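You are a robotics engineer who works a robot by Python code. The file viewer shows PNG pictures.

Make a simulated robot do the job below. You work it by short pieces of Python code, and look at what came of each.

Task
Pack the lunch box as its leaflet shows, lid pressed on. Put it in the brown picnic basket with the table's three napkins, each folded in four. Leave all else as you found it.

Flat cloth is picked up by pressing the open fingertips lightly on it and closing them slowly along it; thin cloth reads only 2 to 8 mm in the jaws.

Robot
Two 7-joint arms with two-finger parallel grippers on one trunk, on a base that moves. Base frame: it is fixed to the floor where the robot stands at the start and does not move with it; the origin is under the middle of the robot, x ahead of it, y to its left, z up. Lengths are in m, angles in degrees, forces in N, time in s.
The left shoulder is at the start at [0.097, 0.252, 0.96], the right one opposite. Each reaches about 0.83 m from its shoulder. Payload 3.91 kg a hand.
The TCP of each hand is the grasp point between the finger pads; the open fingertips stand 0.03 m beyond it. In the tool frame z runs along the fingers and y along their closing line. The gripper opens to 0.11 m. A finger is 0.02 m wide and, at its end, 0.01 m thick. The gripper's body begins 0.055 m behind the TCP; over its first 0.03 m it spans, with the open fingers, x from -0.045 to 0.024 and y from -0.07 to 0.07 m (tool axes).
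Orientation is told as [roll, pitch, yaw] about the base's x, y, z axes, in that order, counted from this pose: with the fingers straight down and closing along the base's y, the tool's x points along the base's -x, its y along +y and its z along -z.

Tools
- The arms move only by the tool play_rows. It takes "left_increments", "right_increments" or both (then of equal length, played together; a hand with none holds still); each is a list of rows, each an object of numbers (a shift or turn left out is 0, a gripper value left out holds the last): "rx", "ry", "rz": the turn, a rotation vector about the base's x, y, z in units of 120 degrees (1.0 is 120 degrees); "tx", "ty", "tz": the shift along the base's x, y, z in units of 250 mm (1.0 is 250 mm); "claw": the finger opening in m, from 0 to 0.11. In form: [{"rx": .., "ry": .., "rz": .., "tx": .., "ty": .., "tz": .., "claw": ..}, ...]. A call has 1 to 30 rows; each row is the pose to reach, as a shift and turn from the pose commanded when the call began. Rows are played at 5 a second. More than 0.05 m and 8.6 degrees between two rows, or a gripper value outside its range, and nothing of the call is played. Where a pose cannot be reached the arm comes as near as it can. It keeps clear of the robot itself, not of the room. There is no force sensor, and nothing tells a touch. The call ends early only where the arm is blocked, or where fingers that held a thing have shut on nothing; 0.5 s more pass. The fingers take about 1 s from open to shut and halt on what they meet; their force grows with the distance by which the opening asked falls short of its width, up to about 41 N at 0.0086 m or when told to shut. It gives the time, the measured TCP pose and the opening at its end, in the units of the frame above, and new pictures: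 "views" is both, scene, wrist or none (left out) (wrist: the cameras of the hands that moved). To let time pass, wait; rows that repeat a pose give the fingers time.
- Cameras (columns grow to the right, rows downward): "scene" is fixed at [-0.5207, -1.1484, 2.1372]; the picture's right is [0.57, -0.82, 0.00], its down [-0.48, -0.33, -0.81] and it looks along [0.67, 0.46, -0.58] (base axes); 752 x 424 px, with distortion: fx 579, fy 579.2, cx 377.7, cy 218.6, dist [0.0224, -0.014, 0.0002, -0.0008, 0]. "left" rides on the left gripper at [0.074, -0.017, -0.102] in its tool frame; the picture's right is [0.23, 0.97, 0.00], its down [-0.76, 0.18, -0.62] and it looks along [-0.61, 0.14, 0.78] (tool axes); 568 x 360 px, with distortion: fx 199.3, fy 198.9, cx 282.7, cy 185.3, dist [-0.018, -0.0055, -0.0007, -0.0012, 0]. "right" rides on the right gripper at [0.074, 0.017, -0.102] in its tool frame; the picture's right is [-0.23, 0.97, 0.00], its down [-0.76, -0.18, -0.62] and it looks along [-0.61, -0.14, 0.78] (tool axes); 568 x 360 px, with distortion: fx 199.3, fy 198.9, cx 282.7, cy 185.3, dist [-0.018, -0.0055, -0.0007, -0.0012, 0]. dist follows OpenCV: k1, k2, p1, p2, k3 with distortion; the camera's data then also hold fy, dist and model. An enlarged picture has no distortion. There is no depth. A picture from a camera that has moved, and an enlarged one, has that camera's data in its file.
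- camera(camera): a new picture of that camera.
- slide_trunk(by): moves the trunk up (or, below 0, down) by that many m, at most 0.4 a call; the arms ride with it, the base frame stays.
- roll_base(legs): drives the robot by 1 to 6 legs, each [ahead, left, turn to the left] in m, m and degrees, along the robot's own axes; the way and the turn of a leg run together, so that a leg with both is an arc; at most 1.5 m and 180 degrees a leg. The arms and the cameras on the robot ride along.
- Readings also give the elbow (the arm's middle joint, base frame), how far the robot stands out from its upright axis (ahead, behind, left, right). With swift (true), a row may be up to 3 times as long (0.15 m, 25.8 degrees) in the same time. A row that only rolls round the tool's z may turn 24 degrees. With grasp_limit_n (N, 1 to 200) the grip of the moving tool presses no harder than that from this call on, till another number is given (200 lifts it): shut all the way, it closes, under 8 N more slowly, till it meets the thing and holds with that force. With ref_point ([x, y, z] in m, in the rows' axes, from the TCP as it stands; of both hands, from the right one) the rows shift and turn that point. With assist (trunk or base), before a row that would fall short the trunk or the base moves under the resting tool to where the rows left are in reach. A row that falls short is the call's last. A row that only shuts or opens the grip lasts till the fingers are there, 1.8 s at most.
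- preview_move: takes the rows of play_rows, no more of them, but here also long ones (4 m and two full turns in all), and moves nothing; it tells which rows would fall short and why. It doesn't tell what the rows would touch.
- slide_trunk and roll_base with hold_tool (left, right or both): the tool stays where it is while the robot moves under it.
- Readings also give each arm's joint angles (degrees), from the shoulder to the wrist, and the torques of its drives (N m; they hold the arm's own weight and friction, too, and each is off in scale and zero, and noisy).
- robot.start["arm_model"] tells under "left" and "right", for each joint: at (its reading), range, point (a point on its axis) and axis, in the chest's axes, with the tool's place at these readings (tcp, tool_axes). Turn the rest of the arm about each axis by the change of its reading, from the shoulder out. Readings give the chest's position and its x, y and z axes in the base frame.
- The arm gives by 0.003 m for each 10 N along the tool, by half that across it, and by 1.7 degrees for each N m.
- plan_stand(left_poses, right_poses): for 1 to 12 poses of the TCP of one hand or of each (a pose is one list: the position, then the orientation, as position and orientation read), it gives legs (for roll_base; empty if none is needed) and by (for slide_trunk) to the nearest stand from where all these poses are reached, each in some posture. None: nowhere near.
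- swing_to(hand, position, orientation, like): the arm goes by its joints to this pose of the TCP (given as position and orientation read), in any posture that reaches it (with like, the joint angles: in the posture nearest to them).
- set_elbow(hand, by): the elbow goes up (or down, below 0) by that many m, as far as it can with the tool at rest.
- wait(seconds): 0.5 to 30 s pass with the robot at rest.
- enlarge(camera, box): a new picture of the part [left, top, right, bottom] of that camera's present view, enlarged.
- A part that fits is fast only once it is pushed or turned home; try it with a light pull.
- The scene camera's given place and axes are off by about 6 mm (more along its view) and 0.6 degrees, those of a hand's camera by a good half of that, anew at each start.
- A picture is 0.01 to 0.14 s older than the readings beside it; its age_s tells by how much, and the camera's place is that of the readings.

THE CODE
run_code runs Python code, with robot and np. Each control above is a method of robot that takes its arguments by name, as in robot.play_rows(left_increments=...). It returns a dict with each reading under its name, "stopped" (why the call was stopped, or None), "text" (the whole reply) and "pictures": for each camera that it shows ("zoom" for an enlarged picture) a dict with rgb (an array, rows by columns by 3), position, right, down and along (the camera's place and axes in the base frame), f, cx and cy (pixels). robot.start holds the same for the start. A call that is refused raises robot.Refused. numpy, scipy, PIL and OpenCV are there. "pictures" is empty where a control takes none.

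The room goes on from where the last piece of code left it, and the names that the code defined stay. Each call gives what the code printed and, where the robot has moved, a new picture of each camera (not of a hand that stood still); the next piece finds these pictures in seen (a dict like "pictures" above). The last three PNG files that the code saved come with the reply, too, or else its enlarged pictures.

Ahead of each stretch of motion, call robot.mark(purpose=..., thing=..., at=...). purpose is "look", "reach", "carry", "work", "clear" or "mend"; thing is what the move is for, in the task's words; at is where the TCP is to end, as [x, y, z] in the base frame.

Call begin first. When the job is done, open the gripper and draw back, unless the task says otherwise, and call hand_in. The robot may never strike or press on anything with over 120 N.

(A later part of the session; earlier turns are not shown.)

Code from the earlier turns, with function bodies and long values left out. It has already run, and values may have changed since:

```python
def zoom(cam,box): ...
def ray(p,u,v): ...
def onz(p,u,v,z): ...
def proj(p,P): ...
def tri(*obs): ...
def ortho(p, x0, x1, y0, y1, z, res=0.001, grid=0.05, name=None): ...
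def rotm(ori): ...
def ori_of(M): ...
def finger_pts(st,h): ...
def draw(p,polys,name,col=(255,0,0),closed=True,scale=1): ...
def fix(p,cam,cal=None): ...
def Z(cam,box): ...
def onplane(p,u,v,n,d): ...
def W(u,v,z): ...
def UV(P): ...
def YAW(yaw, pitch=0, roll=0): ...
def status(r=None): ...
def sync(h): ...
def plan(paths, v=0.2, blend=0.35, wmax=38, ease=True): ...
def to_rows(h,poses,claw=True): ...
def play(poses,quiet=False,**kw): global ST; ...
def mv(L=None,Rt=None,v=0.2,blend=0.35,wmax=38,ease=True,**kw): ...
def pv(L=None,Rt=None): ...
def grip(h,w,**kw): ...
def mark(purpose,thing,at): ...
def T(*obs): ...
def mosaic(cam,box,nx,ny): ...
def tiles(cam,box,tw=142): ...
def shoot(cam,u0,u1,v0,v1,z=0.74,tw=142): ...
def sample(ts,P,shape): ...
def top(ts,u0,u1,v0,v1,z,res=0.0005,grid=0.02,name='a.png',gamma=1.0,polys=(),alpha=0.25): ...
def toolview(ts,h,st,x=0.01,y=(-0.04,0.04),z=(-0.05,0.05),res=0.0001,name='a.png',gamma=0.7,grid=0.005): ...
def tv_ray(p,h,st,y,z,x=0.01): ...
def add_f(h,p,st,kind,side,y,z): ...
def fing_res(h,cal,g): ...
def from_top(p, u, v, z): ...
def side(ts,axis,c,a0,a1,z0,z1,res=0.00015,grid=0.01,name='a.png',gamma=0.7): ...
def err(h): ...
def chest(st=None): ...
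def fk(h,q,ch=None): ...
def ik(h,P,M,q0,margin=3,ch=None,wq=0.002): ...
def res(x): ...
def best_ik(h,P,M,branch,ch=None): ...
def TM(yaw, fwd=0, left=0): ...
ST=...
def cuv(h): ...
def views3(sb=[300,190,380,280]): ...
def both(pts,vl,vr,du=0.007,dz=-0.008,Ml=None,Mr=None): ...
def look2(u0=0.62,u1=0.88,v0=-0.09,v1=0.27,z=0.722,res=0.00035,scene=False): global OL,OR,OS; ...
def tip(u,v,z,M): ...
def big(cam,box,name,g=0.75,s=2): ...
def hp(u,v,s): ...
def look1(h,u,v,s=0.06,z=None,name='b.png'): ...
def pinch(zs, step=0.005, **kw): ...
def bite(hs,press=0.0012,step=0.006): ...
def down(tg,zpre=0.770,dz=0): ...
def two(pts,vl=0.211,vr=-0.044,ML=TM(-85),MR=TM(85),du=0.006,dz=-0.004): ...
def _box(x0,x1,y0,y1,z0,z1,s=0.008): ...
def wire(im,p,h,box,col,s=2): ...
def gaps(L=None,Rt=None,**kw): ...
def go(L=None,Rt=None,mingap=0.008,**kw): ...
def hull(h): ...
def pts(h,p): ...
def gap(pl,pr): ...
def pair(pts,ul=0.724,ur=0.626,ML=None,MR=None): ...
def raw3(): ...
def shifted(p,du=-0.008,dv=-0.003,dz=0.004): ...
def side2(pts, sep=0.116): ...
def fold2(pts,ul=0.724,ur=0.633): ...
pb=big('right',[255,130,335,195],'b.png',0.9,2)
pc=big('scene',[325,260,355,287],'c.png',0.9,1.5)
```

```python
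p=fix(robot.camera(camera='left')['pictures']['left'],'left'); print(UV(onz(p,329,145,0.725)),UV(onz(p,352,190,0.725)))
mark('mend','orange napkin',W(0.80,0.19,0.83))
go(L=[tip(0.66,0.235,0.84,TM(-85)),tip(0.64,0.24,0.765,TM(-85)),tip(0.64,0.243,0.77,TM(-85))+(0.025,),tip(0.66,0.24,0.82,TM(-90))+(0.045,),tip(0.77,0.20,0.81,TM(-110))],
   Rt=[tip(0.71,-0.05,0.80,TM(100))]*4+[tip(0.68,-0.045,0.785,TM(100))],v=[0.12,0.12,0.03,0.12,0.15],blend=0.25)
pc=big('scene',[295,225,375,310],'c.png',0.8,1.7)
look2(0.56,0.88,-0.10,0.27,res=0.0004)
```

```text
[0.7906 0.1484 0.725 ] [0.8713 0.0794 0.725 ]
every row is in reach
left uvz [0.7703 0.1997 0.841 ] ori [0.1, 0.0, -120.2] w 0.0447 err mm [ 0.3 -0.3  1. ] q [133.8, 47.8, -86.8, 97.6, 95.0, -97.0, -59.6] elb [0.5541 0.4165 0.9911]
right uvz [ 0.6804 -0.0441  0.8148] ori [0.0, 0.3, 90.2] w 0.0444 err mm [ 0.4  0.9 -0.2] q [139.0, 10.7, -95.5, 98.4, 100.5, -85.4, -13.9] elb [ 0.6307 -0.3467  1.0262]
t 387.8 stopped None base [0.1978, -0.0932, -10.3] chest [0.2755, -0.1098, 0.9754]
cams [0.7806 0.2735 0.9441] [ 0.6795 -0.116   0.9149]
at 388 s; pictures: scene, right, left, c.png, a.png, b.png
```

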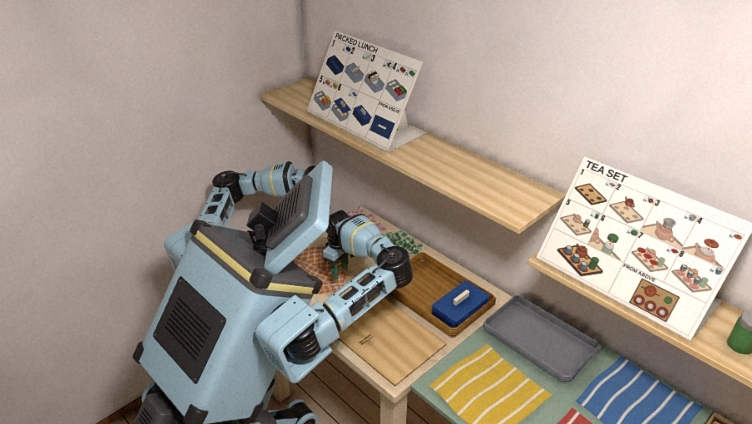

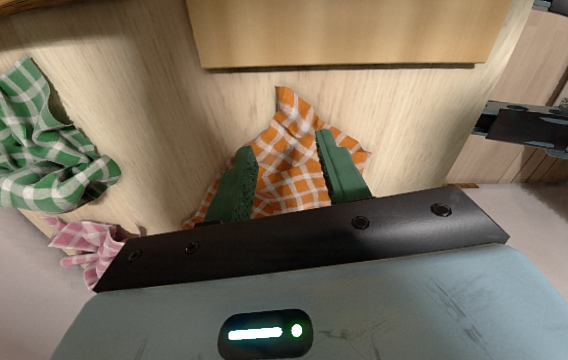

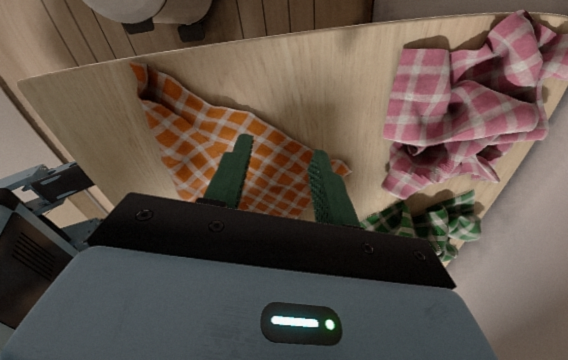

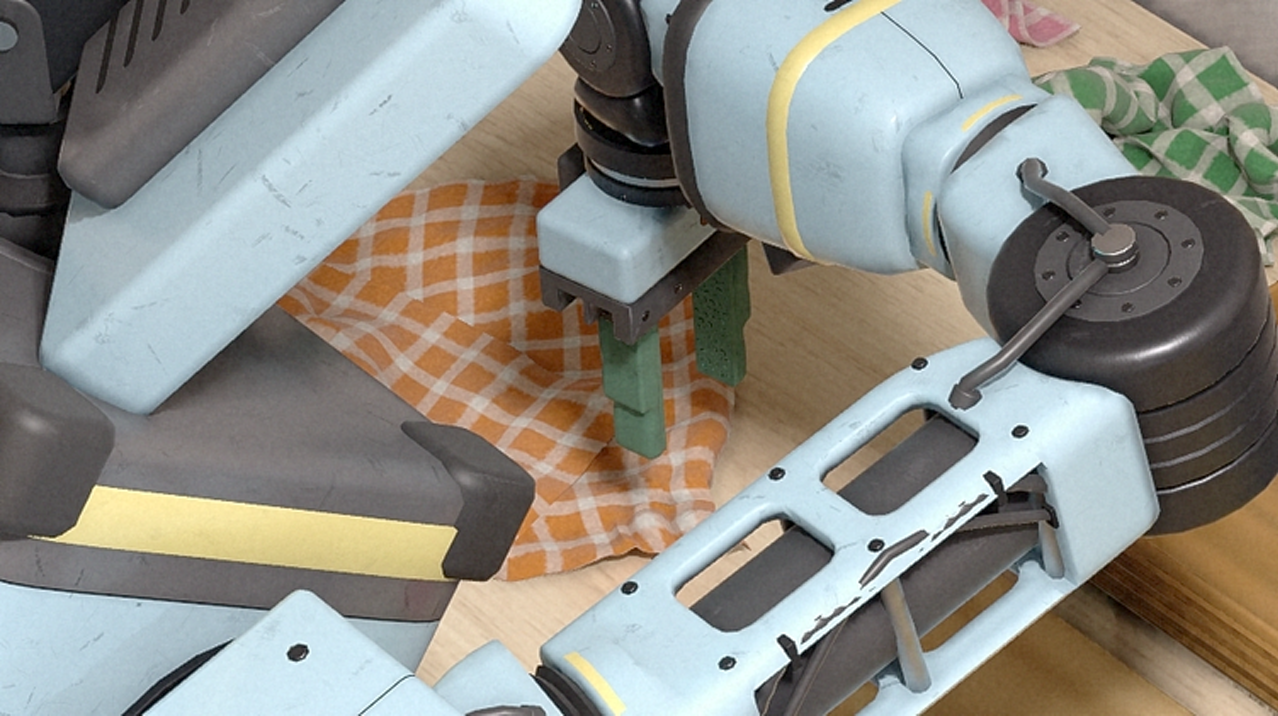

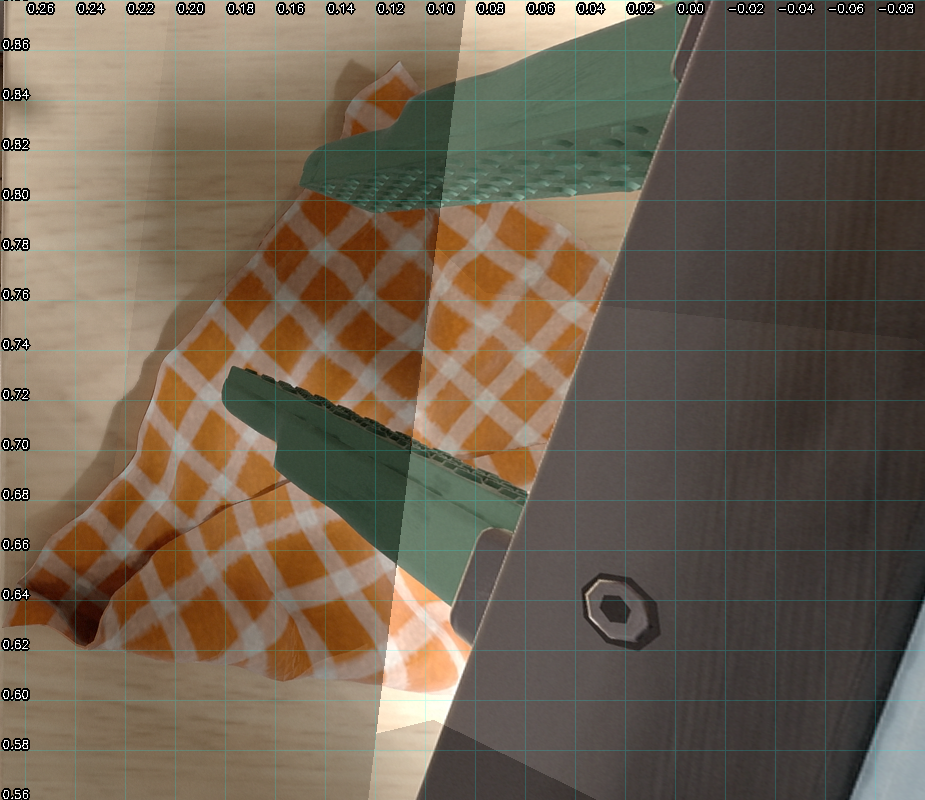

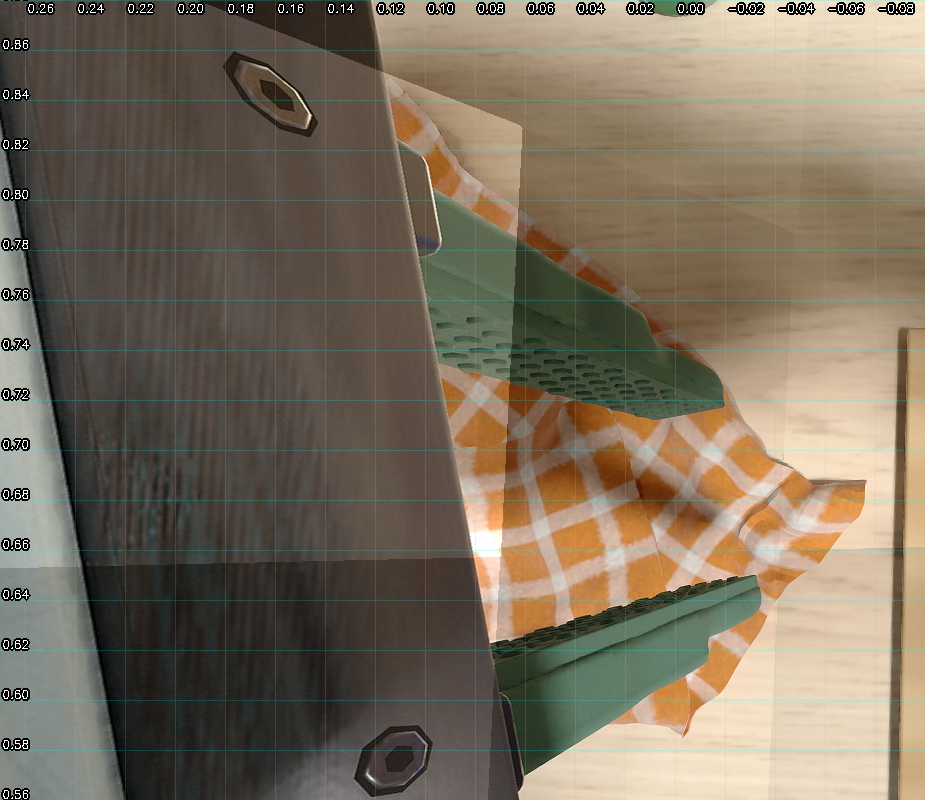

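```python
MLp=TM(-175); MRp=TM(102)
mark('mend','orange napkin',W(0.845,0.116,0.79))
go(L=[tip(0.845,0.116,0.765,MLp)+(0.045,)],Rt=[tip(0.6815,-0.066,0.755,MRp)+(0.042,)],v=0.15,wmax=42)
look1('left',0.84,0.11,name='a.png',s=0.04); look1('right',0.68,-0.06,name='b.png',s=0.04)
```

```text
every row is in reach
left uvz [0.8453 0.1158 0.7954] ori [0.0, -0.1, 175.1] w 0.0447 err mm [ 0.3 -0.2  0.4] q [129.1, 28.3, -88.6, 75.2, 90.9, -92.4, -127.7] elb [0.6156 0.3209 0.9721]
right uvz [ 0.6814 -0.066   0.7848] ori [-0.1, 0.3, 92.2] w 0.0412 err mm [-0.1  0.  -0.2] q [137.0, 14.2, -98.5, 101.7, 97.5, -82.4, -16.2] elb [ 0.6304 -0.3672  1.013 ]
t 390.0 stopped None base [0.1977, -0.0932, -10.3] chest [0.2751, -0.11, 0.9763]
left cam [0.9175 0.1377 0.8983]
right cam [ 0.6828 -0.1378  0.8849]
at 390 s; pictures: scene, right, left, a.png, b.png
```

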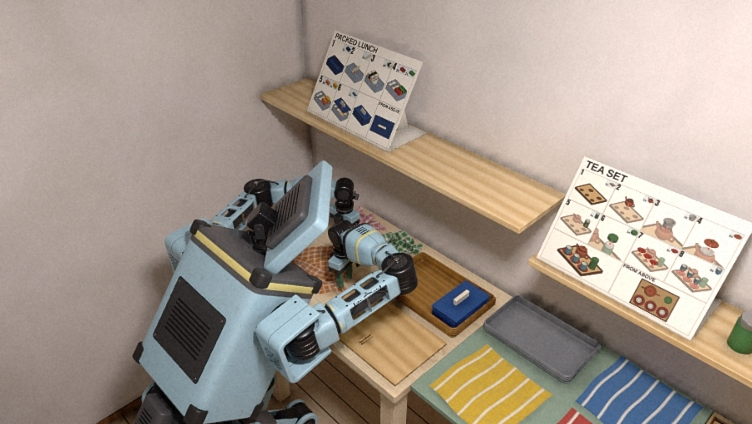

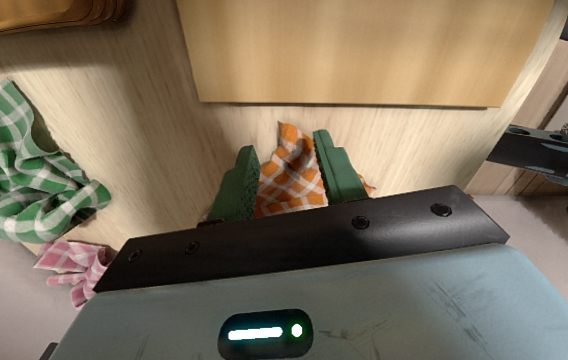

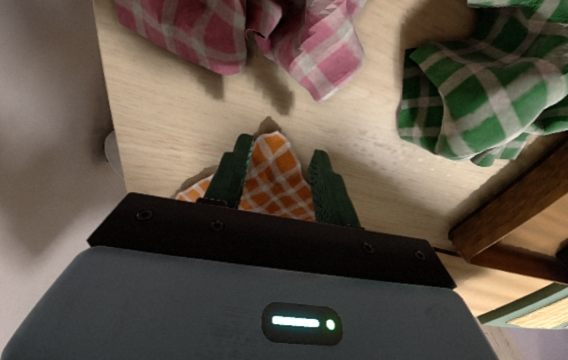

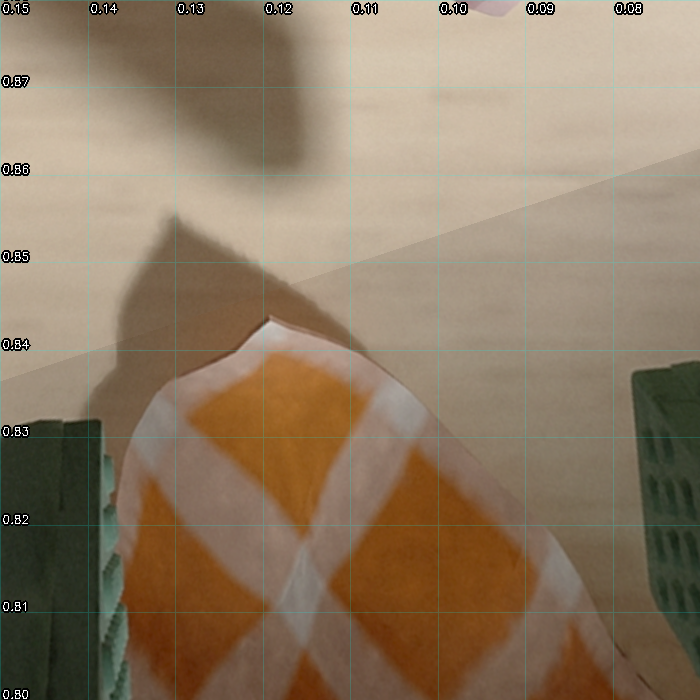

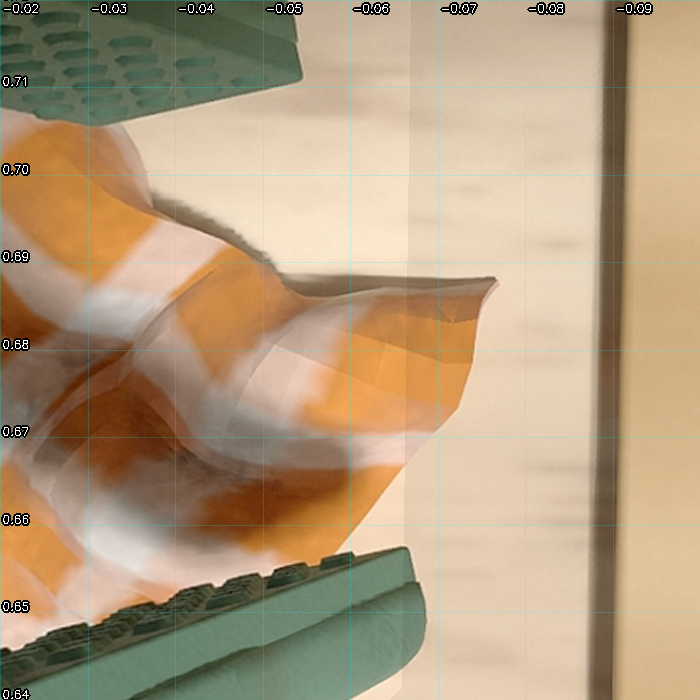

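```python
MLp=TM(-173); MRp=TM(106)
mark('mend','orange napkin',W(0.842,0.117,0.752))
down({'left':(0.842,0.117,MLp,0.049),'right':(0.680,-0.068,MRp,0.042)},zpre=0.772,dz=0.001)
bite(['left','right'],step=0.08)
if min(ST['left_grip_width'],ST['right_grip_width'])>0.0005:
    mark('mend','orange napkin',W(0.775,0.21,1.05))
    go(L=[tip(0.83,0.135,0.80,TM(-155)),tip(0.79,0.185,0.93,TM(-115)),tip(0.772,0.208,1.02,TM(-88))],
       Rt=[tip(0.70,-0.06,0.796,TM(105)),tip(0.75,-0.045,0.926,TM(96)),tip(0.778,-0.04,1.016,TM(88))],v=0.14,wmax=42)
    pa=big('left',[200,60,370,220],'a.png',0.7,2)
    pb=big('right',[200,60,370,220],'b.png',0.7,2)
    pc=big('scene',[295,185,375,275],'c.png',0.8,2)
```

```text
every row is in reach
{'left': (array([ 0. , -0.2,  1.1]), 0.7531, 0.0476), 'right': (array([0.3, 0.6, 1.5]), 0.749, 0.0415)}
pinch {'left': (0.002, array([-0.4,  0. ,  1. ])), 'right': (0.0017, array([-1.3,  0.2,  1.2]))} 1.2 s
every row is in reach
left uvz [0.7723 0.2081 1.0501] ori [0.1, -0.2, -98.2] w 0.0017 err mm [0.3 0.1 0.1] q [156.9, 38.6, -87.2, 76.3, 108.7, -115.1, -45.3] elb [0.5512 0.3744 1.1   ]
right uvz [ 0.7782 -0.0398  1.0457] ori [0.0, 0.2, 78.0] w 0.0017 err mm [ 0.2  0.2 -0.3] q [156.9, -4.4, -88.1, 47.0, 112.4, -109.2, -32.8] elb [ 0.5922 -0.2591  1.1249]
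t 395.7 stopped None base [0.1977, -0.0932, -10.3] chest [0.2756, -0.1097, 0.9753]
at 397 s; pictures: scene, right, left, a.png, b.png, c.png
```

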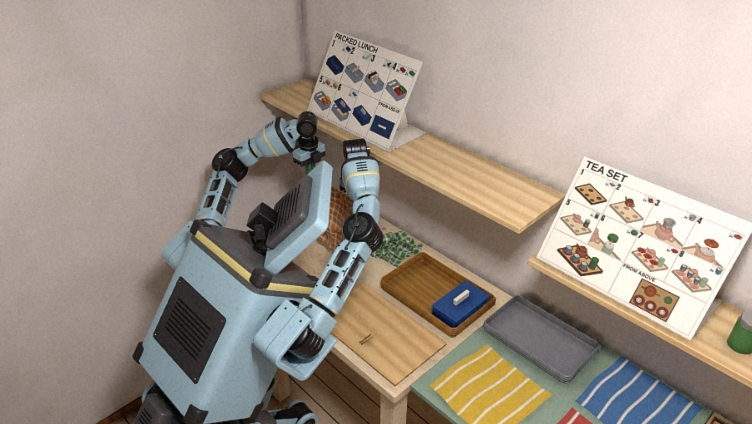

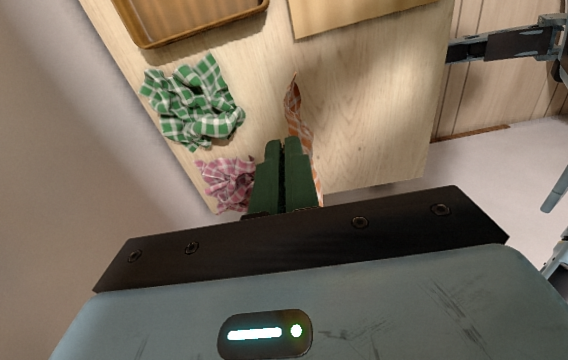

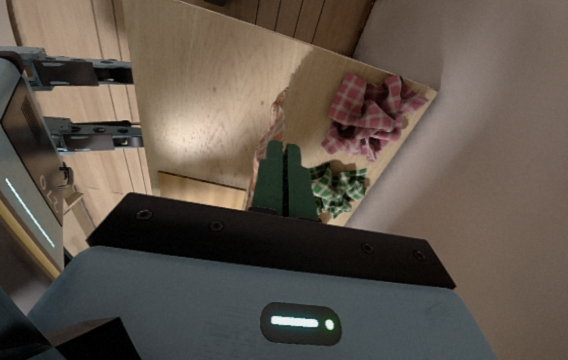

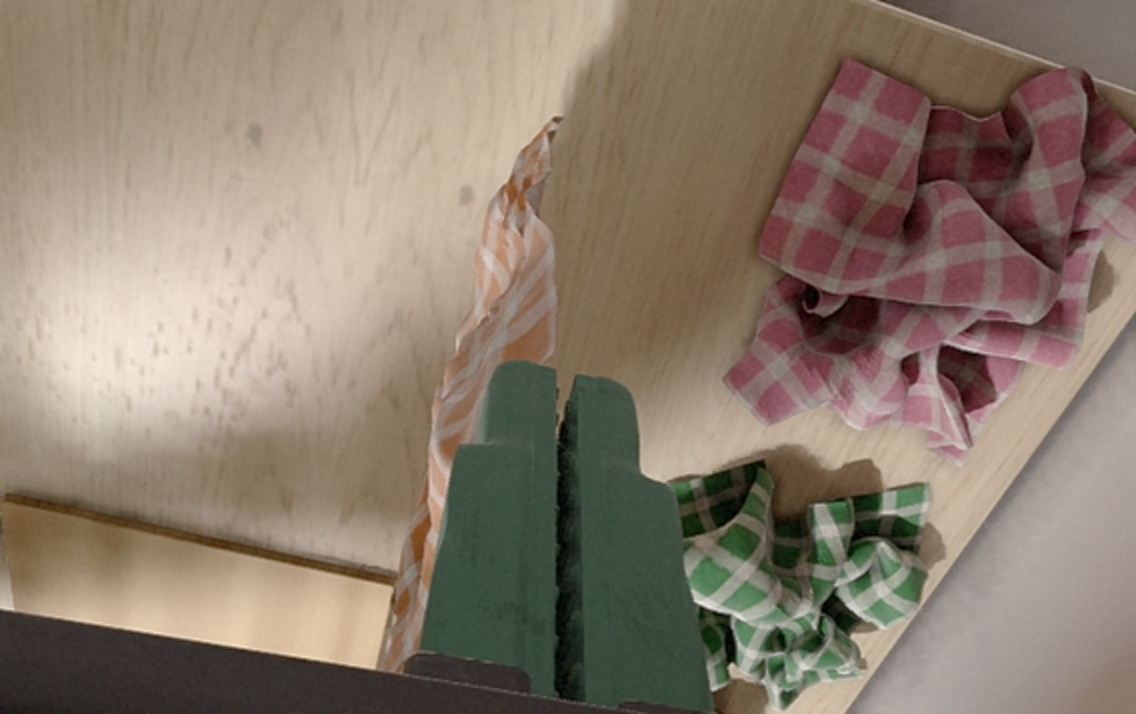

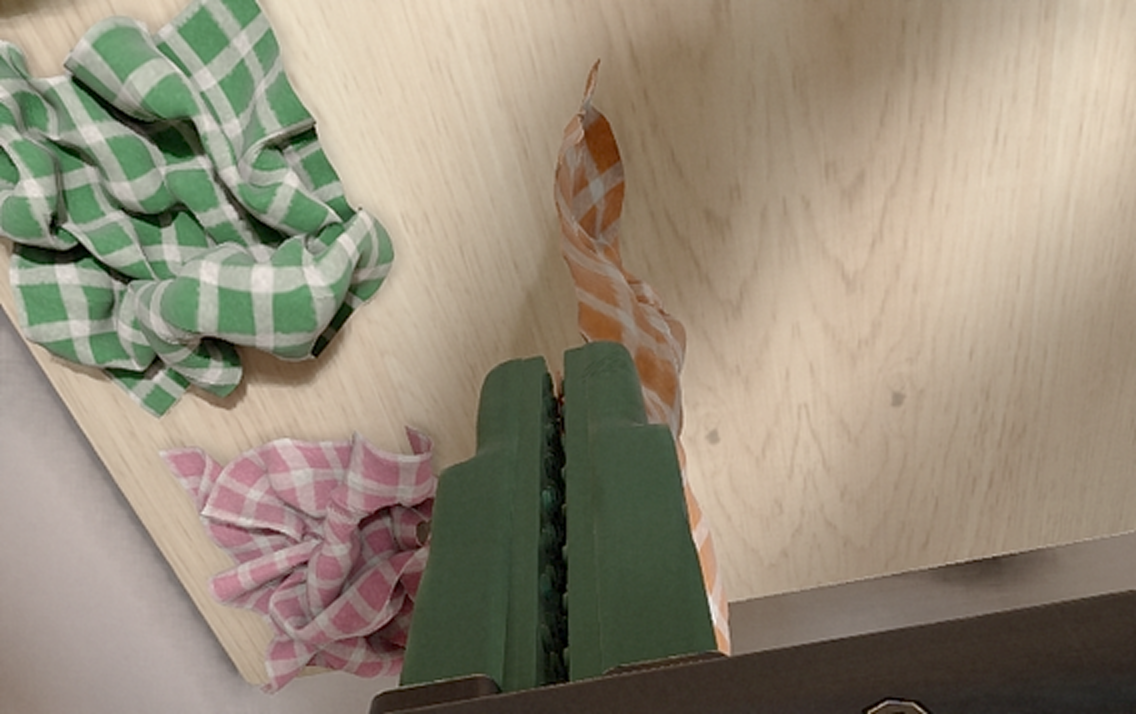

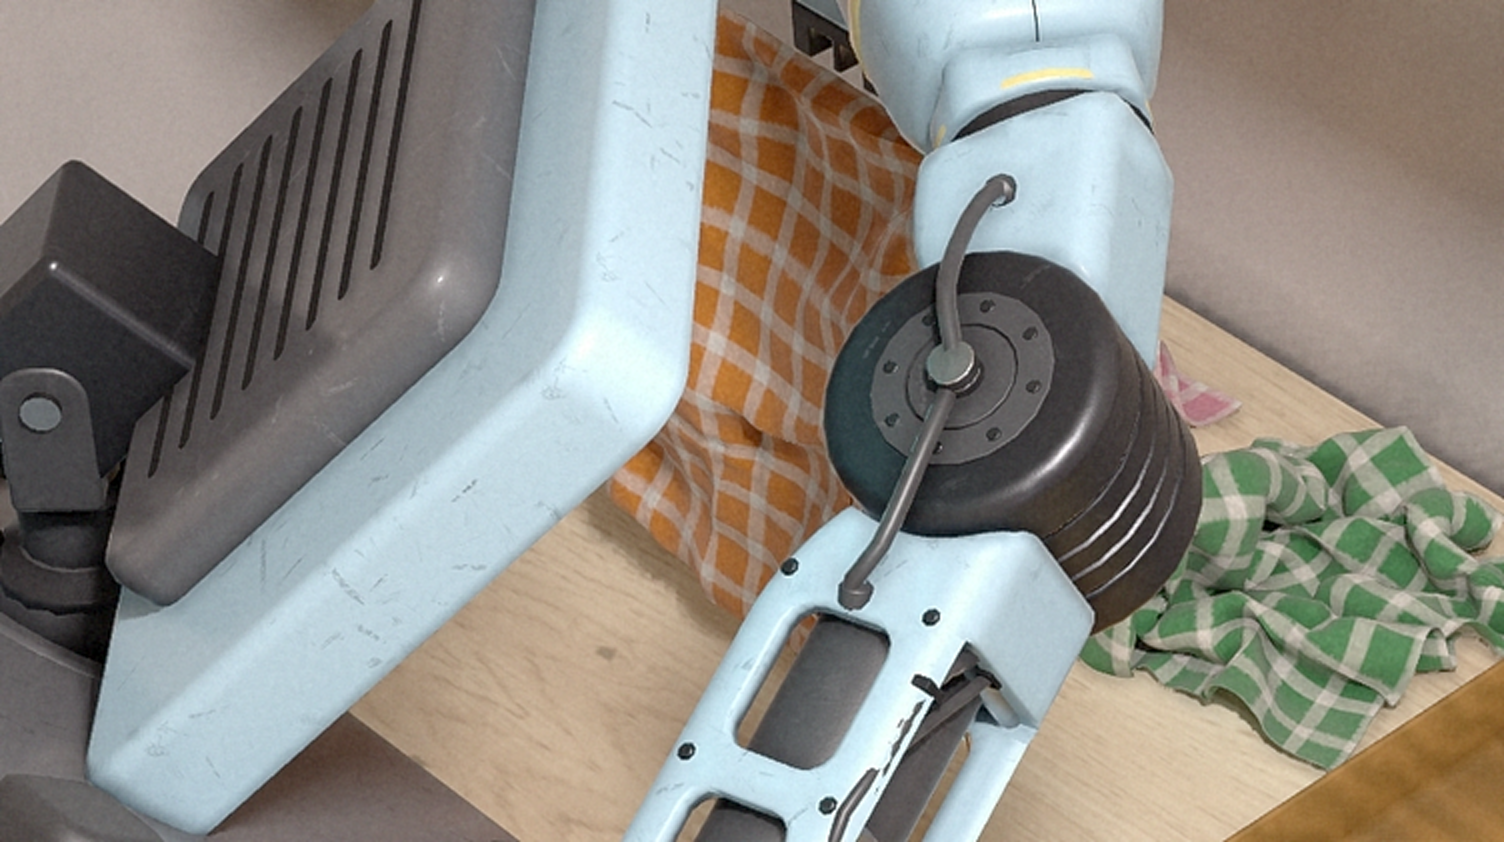

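```python
ML=TM(-88); MR=TM(88); kw2=dict(vl=0.218,vr=-0.038,ML=ML,MR=MR)
mark('work','orange napkin',W(0.665,0.218,0.94))
go(**two([(0.772,1.015),(0.73,0.99),(0.70,0.97),(0.665,0.94)],**kw2),v=0.11)
pc=big('scene',[285,205,365,290],'c.png',0.8,1.5)
look2(0.62,0.80,-0.09,0.27)
```

```text
every row is in reach
left uvz [0.6657 0.218  0.9401] ori [-0.1, -0.3, -97.9] w 0.0017 err mm [0.7 0.  0.1] q [150.8, 58.6, -87.9, 114.8, 110.8, -104.2, -28.3] elb [0.4921 0.4584 1.0431]
right uvz [ 0.671  -0.0375  0.9357] ori [0.1, 0.1, 78.1] w 0.0017 err mm [ 0.   0.5 -0.3] q [150.7, 9.3, -89.1, 92.5, 113.1, -93.6, -4.4] elb [ 0.6101 -0.3382  1.0949]
t 399.1 stopped None base [0.1977, -0.0932, -10.3] chest [0.2753, -0.1097, 0.9764]
cams [0.647  0.2905 1.0429] [ 0.6555 -0.1079  1.0356]
at 399 s; pictures: scene, right, left, c.png, a.png, b.png
```

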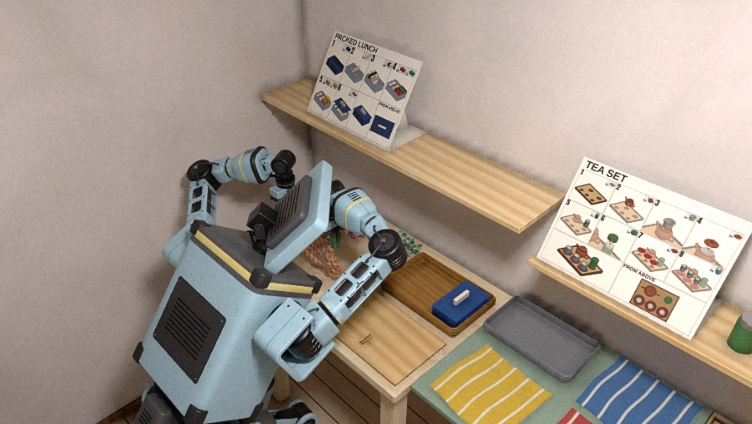

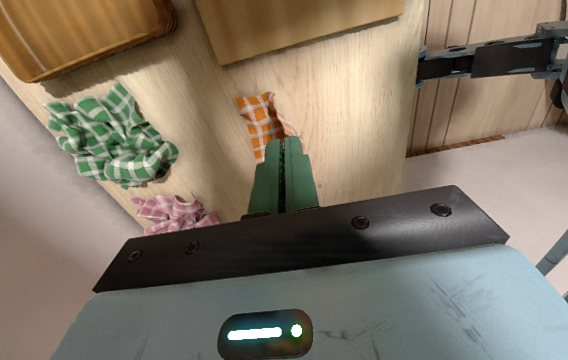

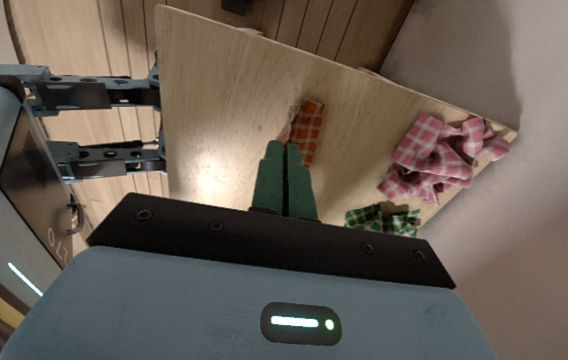

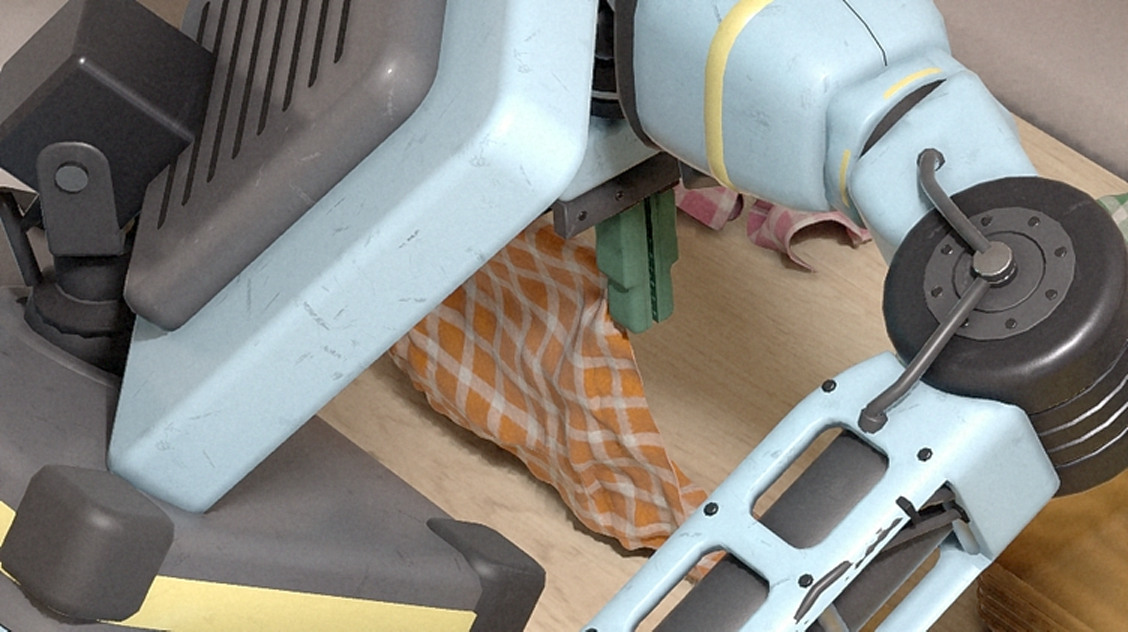

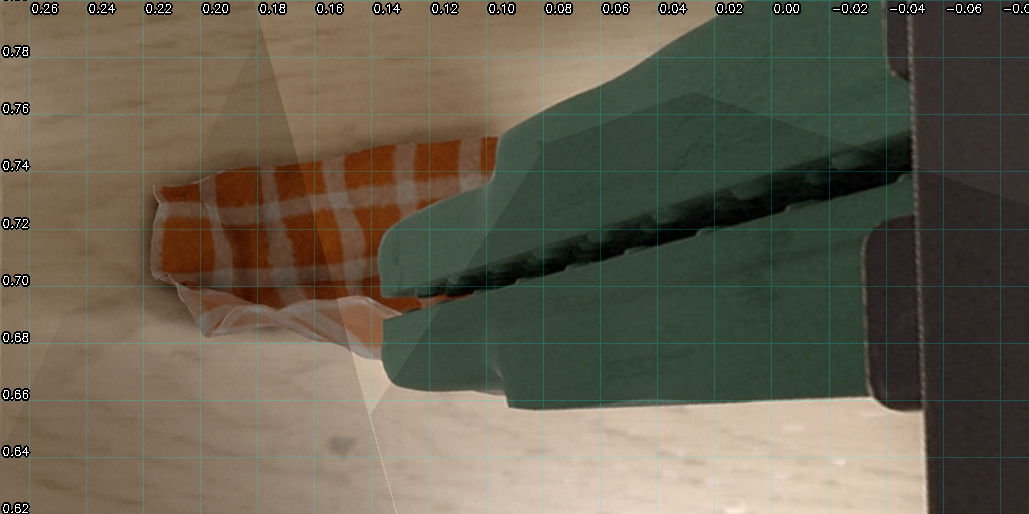

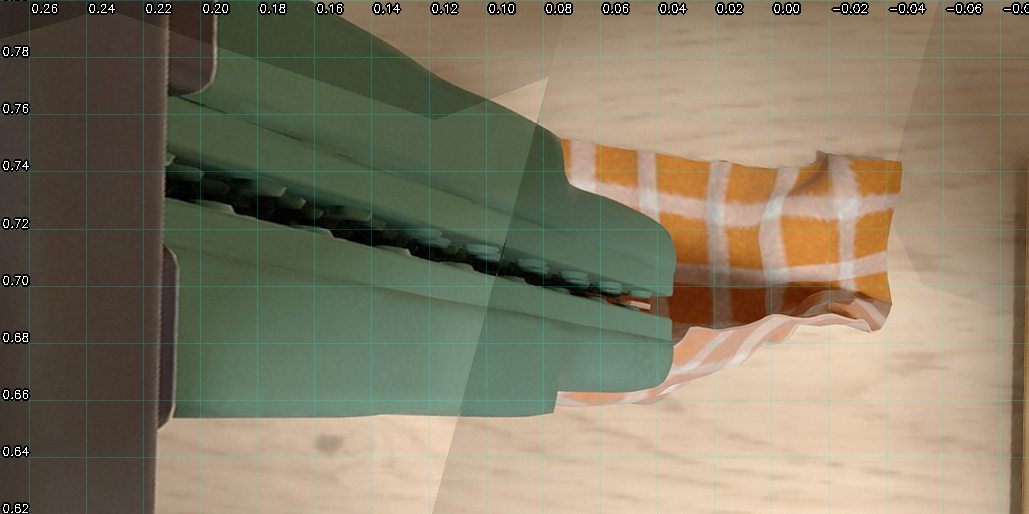

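```python
kw2=dict(vl=0.219,vr=-0.041,ML=ML,MR=MR)
mark('work','orange napkin',W(0.65,0.219,0.808))
go(**two([(0.60,0.875),(0.592,0.845),(0.615,0.825),(0.65,0.808)],**kw2),v=0.10)
pc=big('scene',[295,235,375,320],'c.png',0.8,1.5)
look2(0.54,0.80,-0.09,0.27)
```

```text
every row is in reach
left uvz [0.6504 0.2186 0.8082] ori [0.2, -0.1, -98.0] w 0.0017 err mm [ 0.4 -0.4  0.2] q [138.5, 64.0, -95.9, 126.0, 95.9, -90.1, -25.8] elb [0.4796 0.4764 0.9928]
right uvz [ 0.6561 -0.0408  0.803 ] ori [0.0, 0.3, 78.0] w 0.0017 err mm [ 0.1  0.2 -1. ] q [141.1, 10.1, -99.0, 102.9, 101.5, -81.1, 2.3] elb [ 0.6293 -0.344   1.0361]
t 401.9 stopped None base [0.1977, -0.0932, -10.3] chest [0.2752, -0.1097, 0.9762]
cams [0.631  0.291  0.9111] [ 0.6403 -0.1104  0.9033]
at 402 s; pictures: scene, right, left, c.png, a.png, b.png
```

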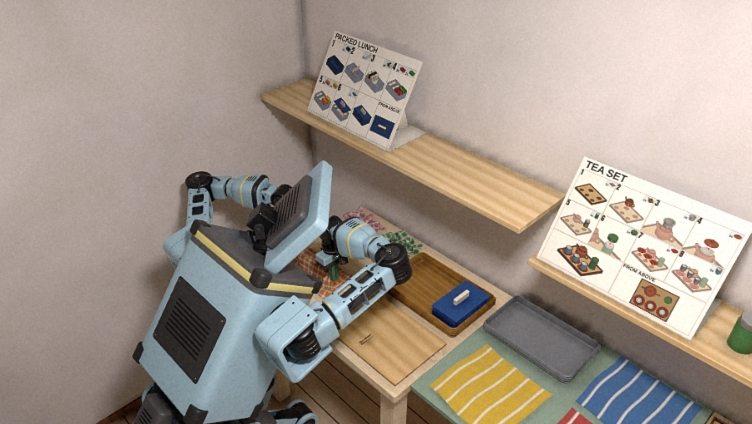

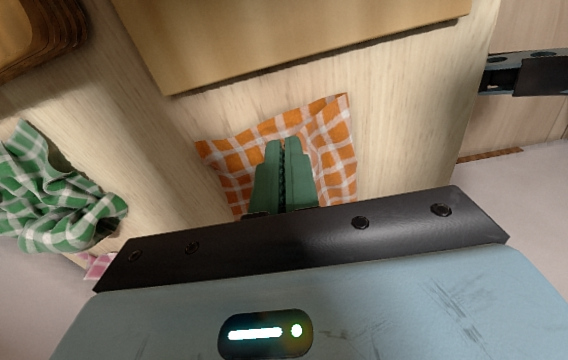

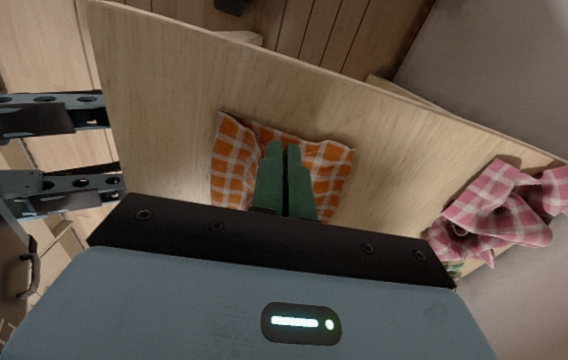

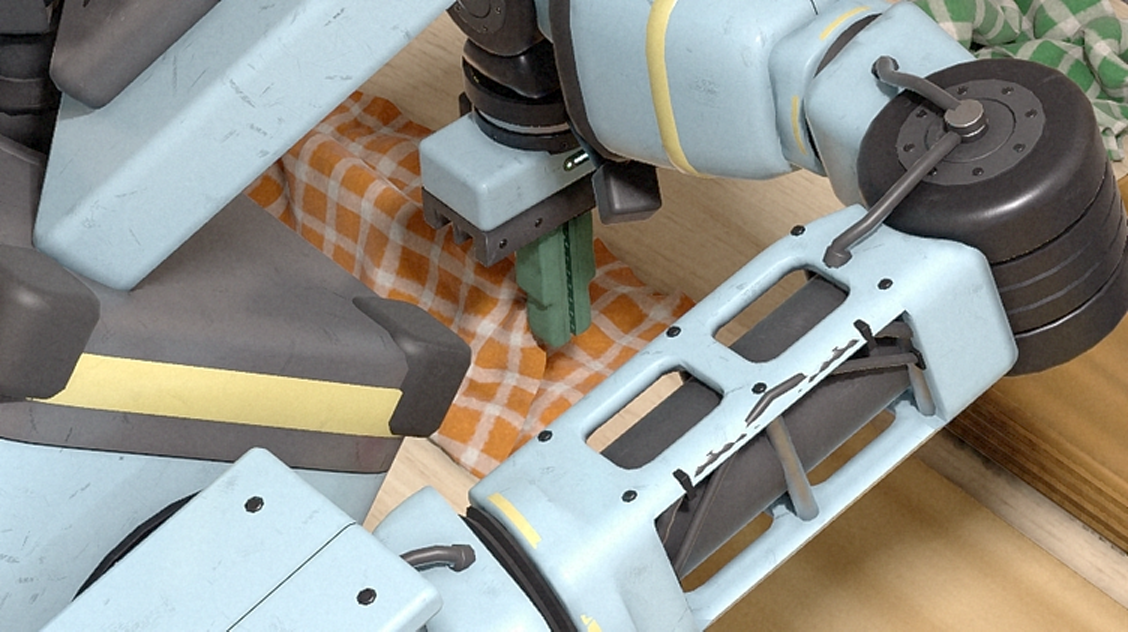

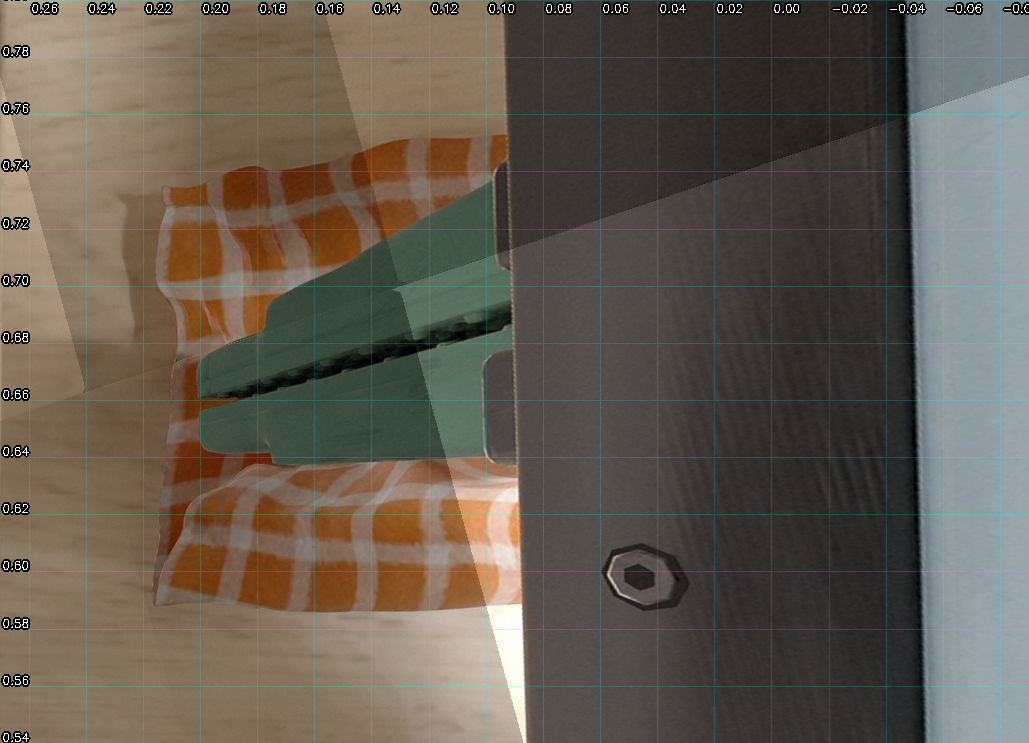

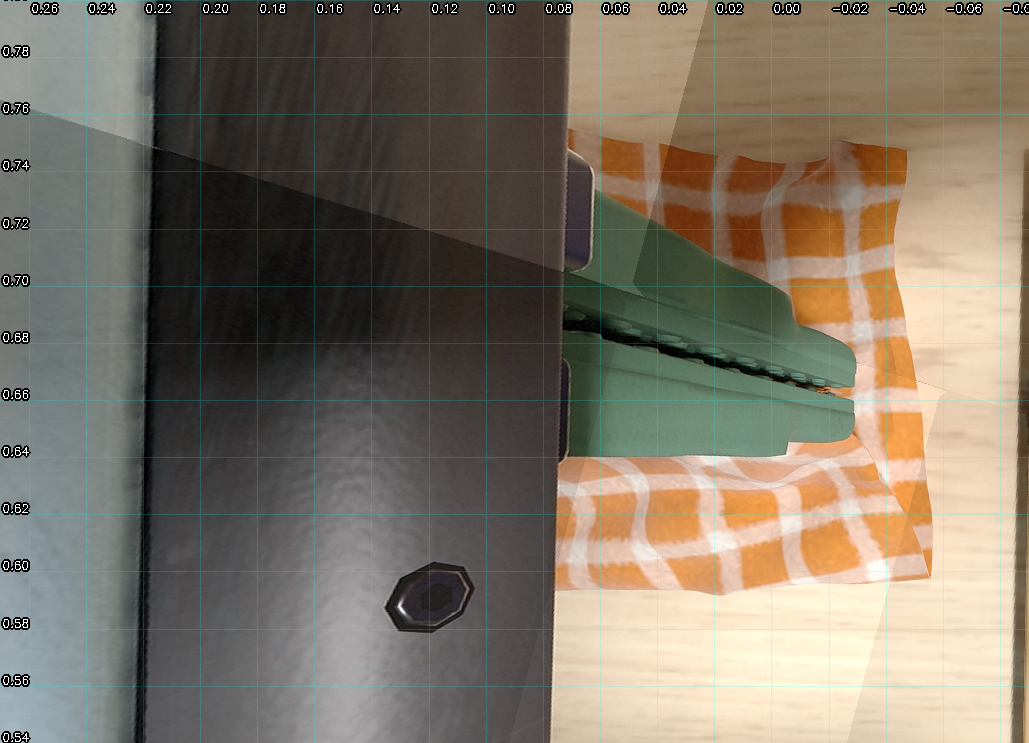

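```python
mark('work','orange napkin',W(0.733,0.213,0.765))
go(L=[(W(0.71,0.215,0.79),ML),(W(0.733,0.2135,0.766),ML)],Rt=[(W(0.718,-0.045,0.786),MR),(W(0.741,-0.046,0.760),MR)],v=0.08)
pc=big('scene',[295,235,375,320],'c.png',0.8,1.5)
look2(0.58,0.80,-0.09,0.27)
```

```text
every row is in reach
left uvz [0.7335 0.2136 0.7654] ori [0.2, -0.2, -97.9] w 0.0017 err mm [ 0.5  0.1 -0.6] q [133.3, 54.3, -98.4, 107.9, 91.8, -85.0, -34.2] elb [0.5269 0.4432 0.9801]
right uvz [ 0.7407 -0.0451  0.7597] ori [0.0, 0.4, 78.0] w 0.0017 err mm [-0.3  0.9 -0.3] q [135.3, 7.6, -102.1, 85.0, 98.5, -80.1, -12.5] elb [ 0.6358 -0.3297  1.0009]
t 404.3 stopped None base [0.1977, -0.0932, -10.3] chest [0.2755, -0.1097, 0.9752]
cams [0.7144 0.286  0.8684] [ 0.7248 -0.1148  0.8601]
at 404 s; pictures: scene, right, left, c.png, a.png, b.png
```

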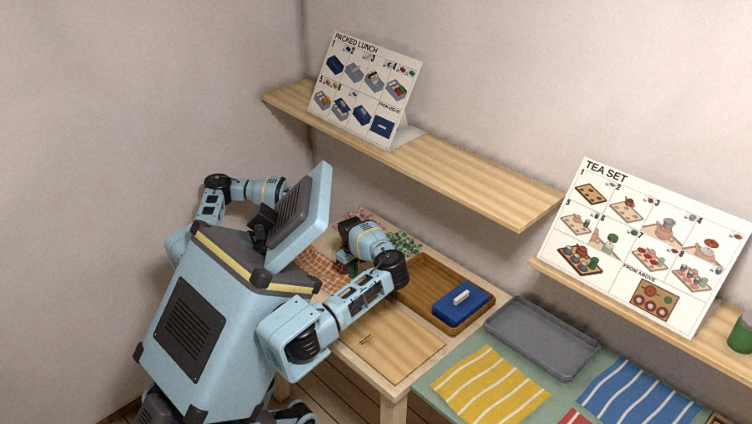

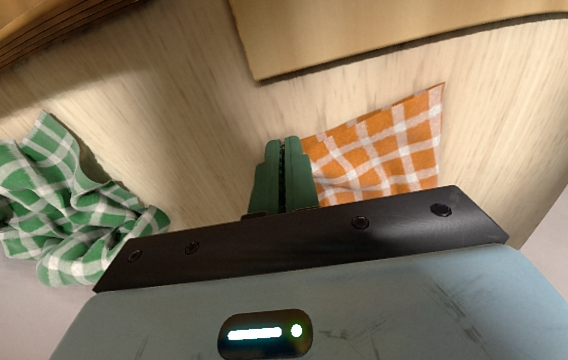

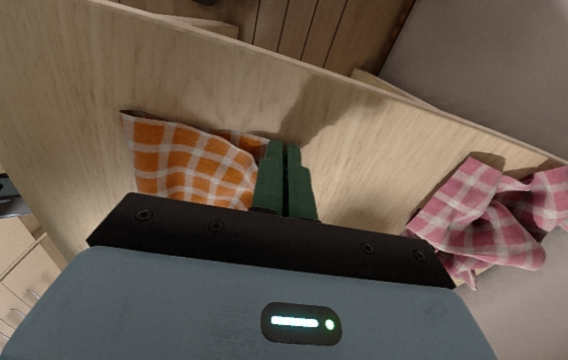

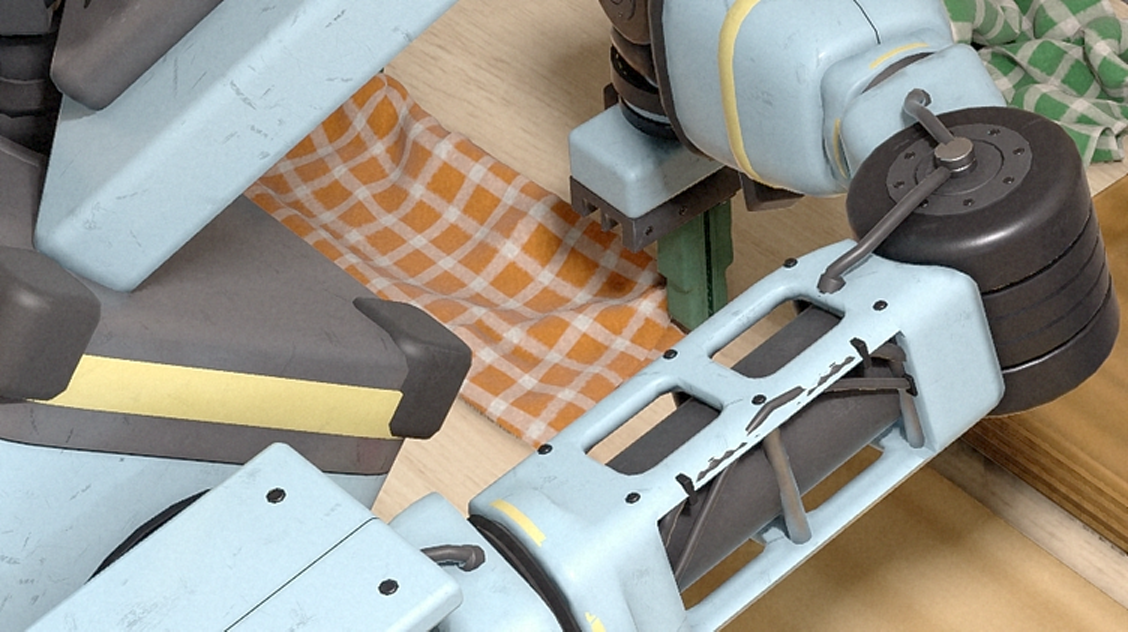

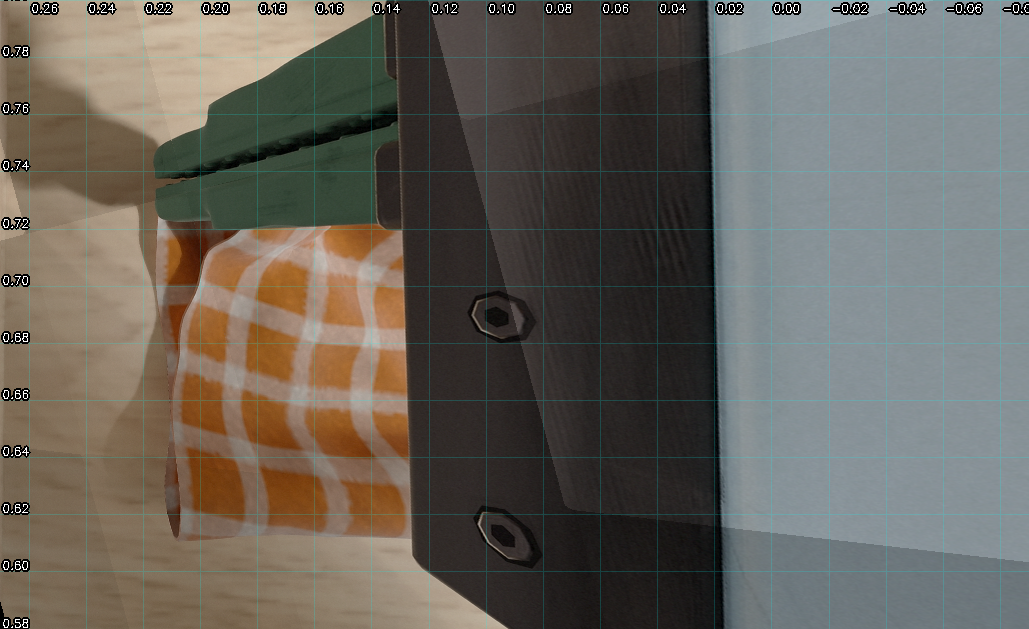

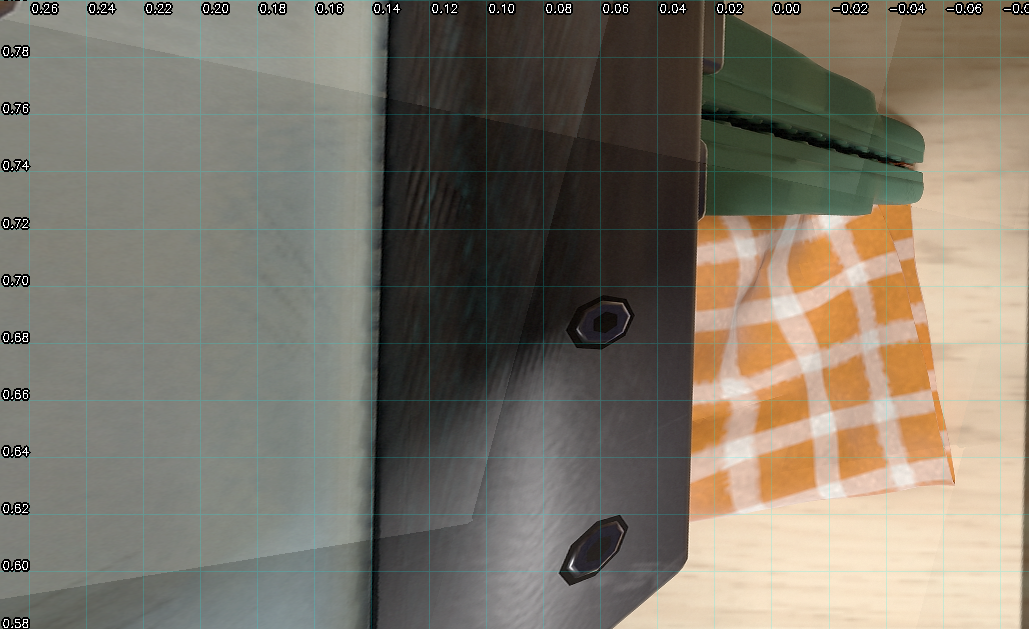

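```python
mark('clear','orange napkin',W(0.74,0.21,0.82))
go(L=[(W(0.734,0.214,0.762),ML,0.018),(W(0.738,0.222,0.80),ML,0.04),(W(0.74,0.20,0.84),TM(-82),0.05)],
   Rt=[(W(0.740,-0.046,0.758),MR,0.018),(W(0.742,-0.054,0.795),MR,0.04),(W(0.71,-0.07,0.835),TM(82),0.045)],v=[0.012,0.08,0.12],quiet=True)
pc=big('scene',[295,235,375,320],'c.png',0.8,1.5)
look2(0.58,0.80,-0.09,0.27)
```

```text
every row is in reach
cams [0.7143 0.2697 0.9432] [ 0.6872 -0.1373  0.9342]
at 407 s; pictures: scene, right, left, c.png, a.png, b.png
```

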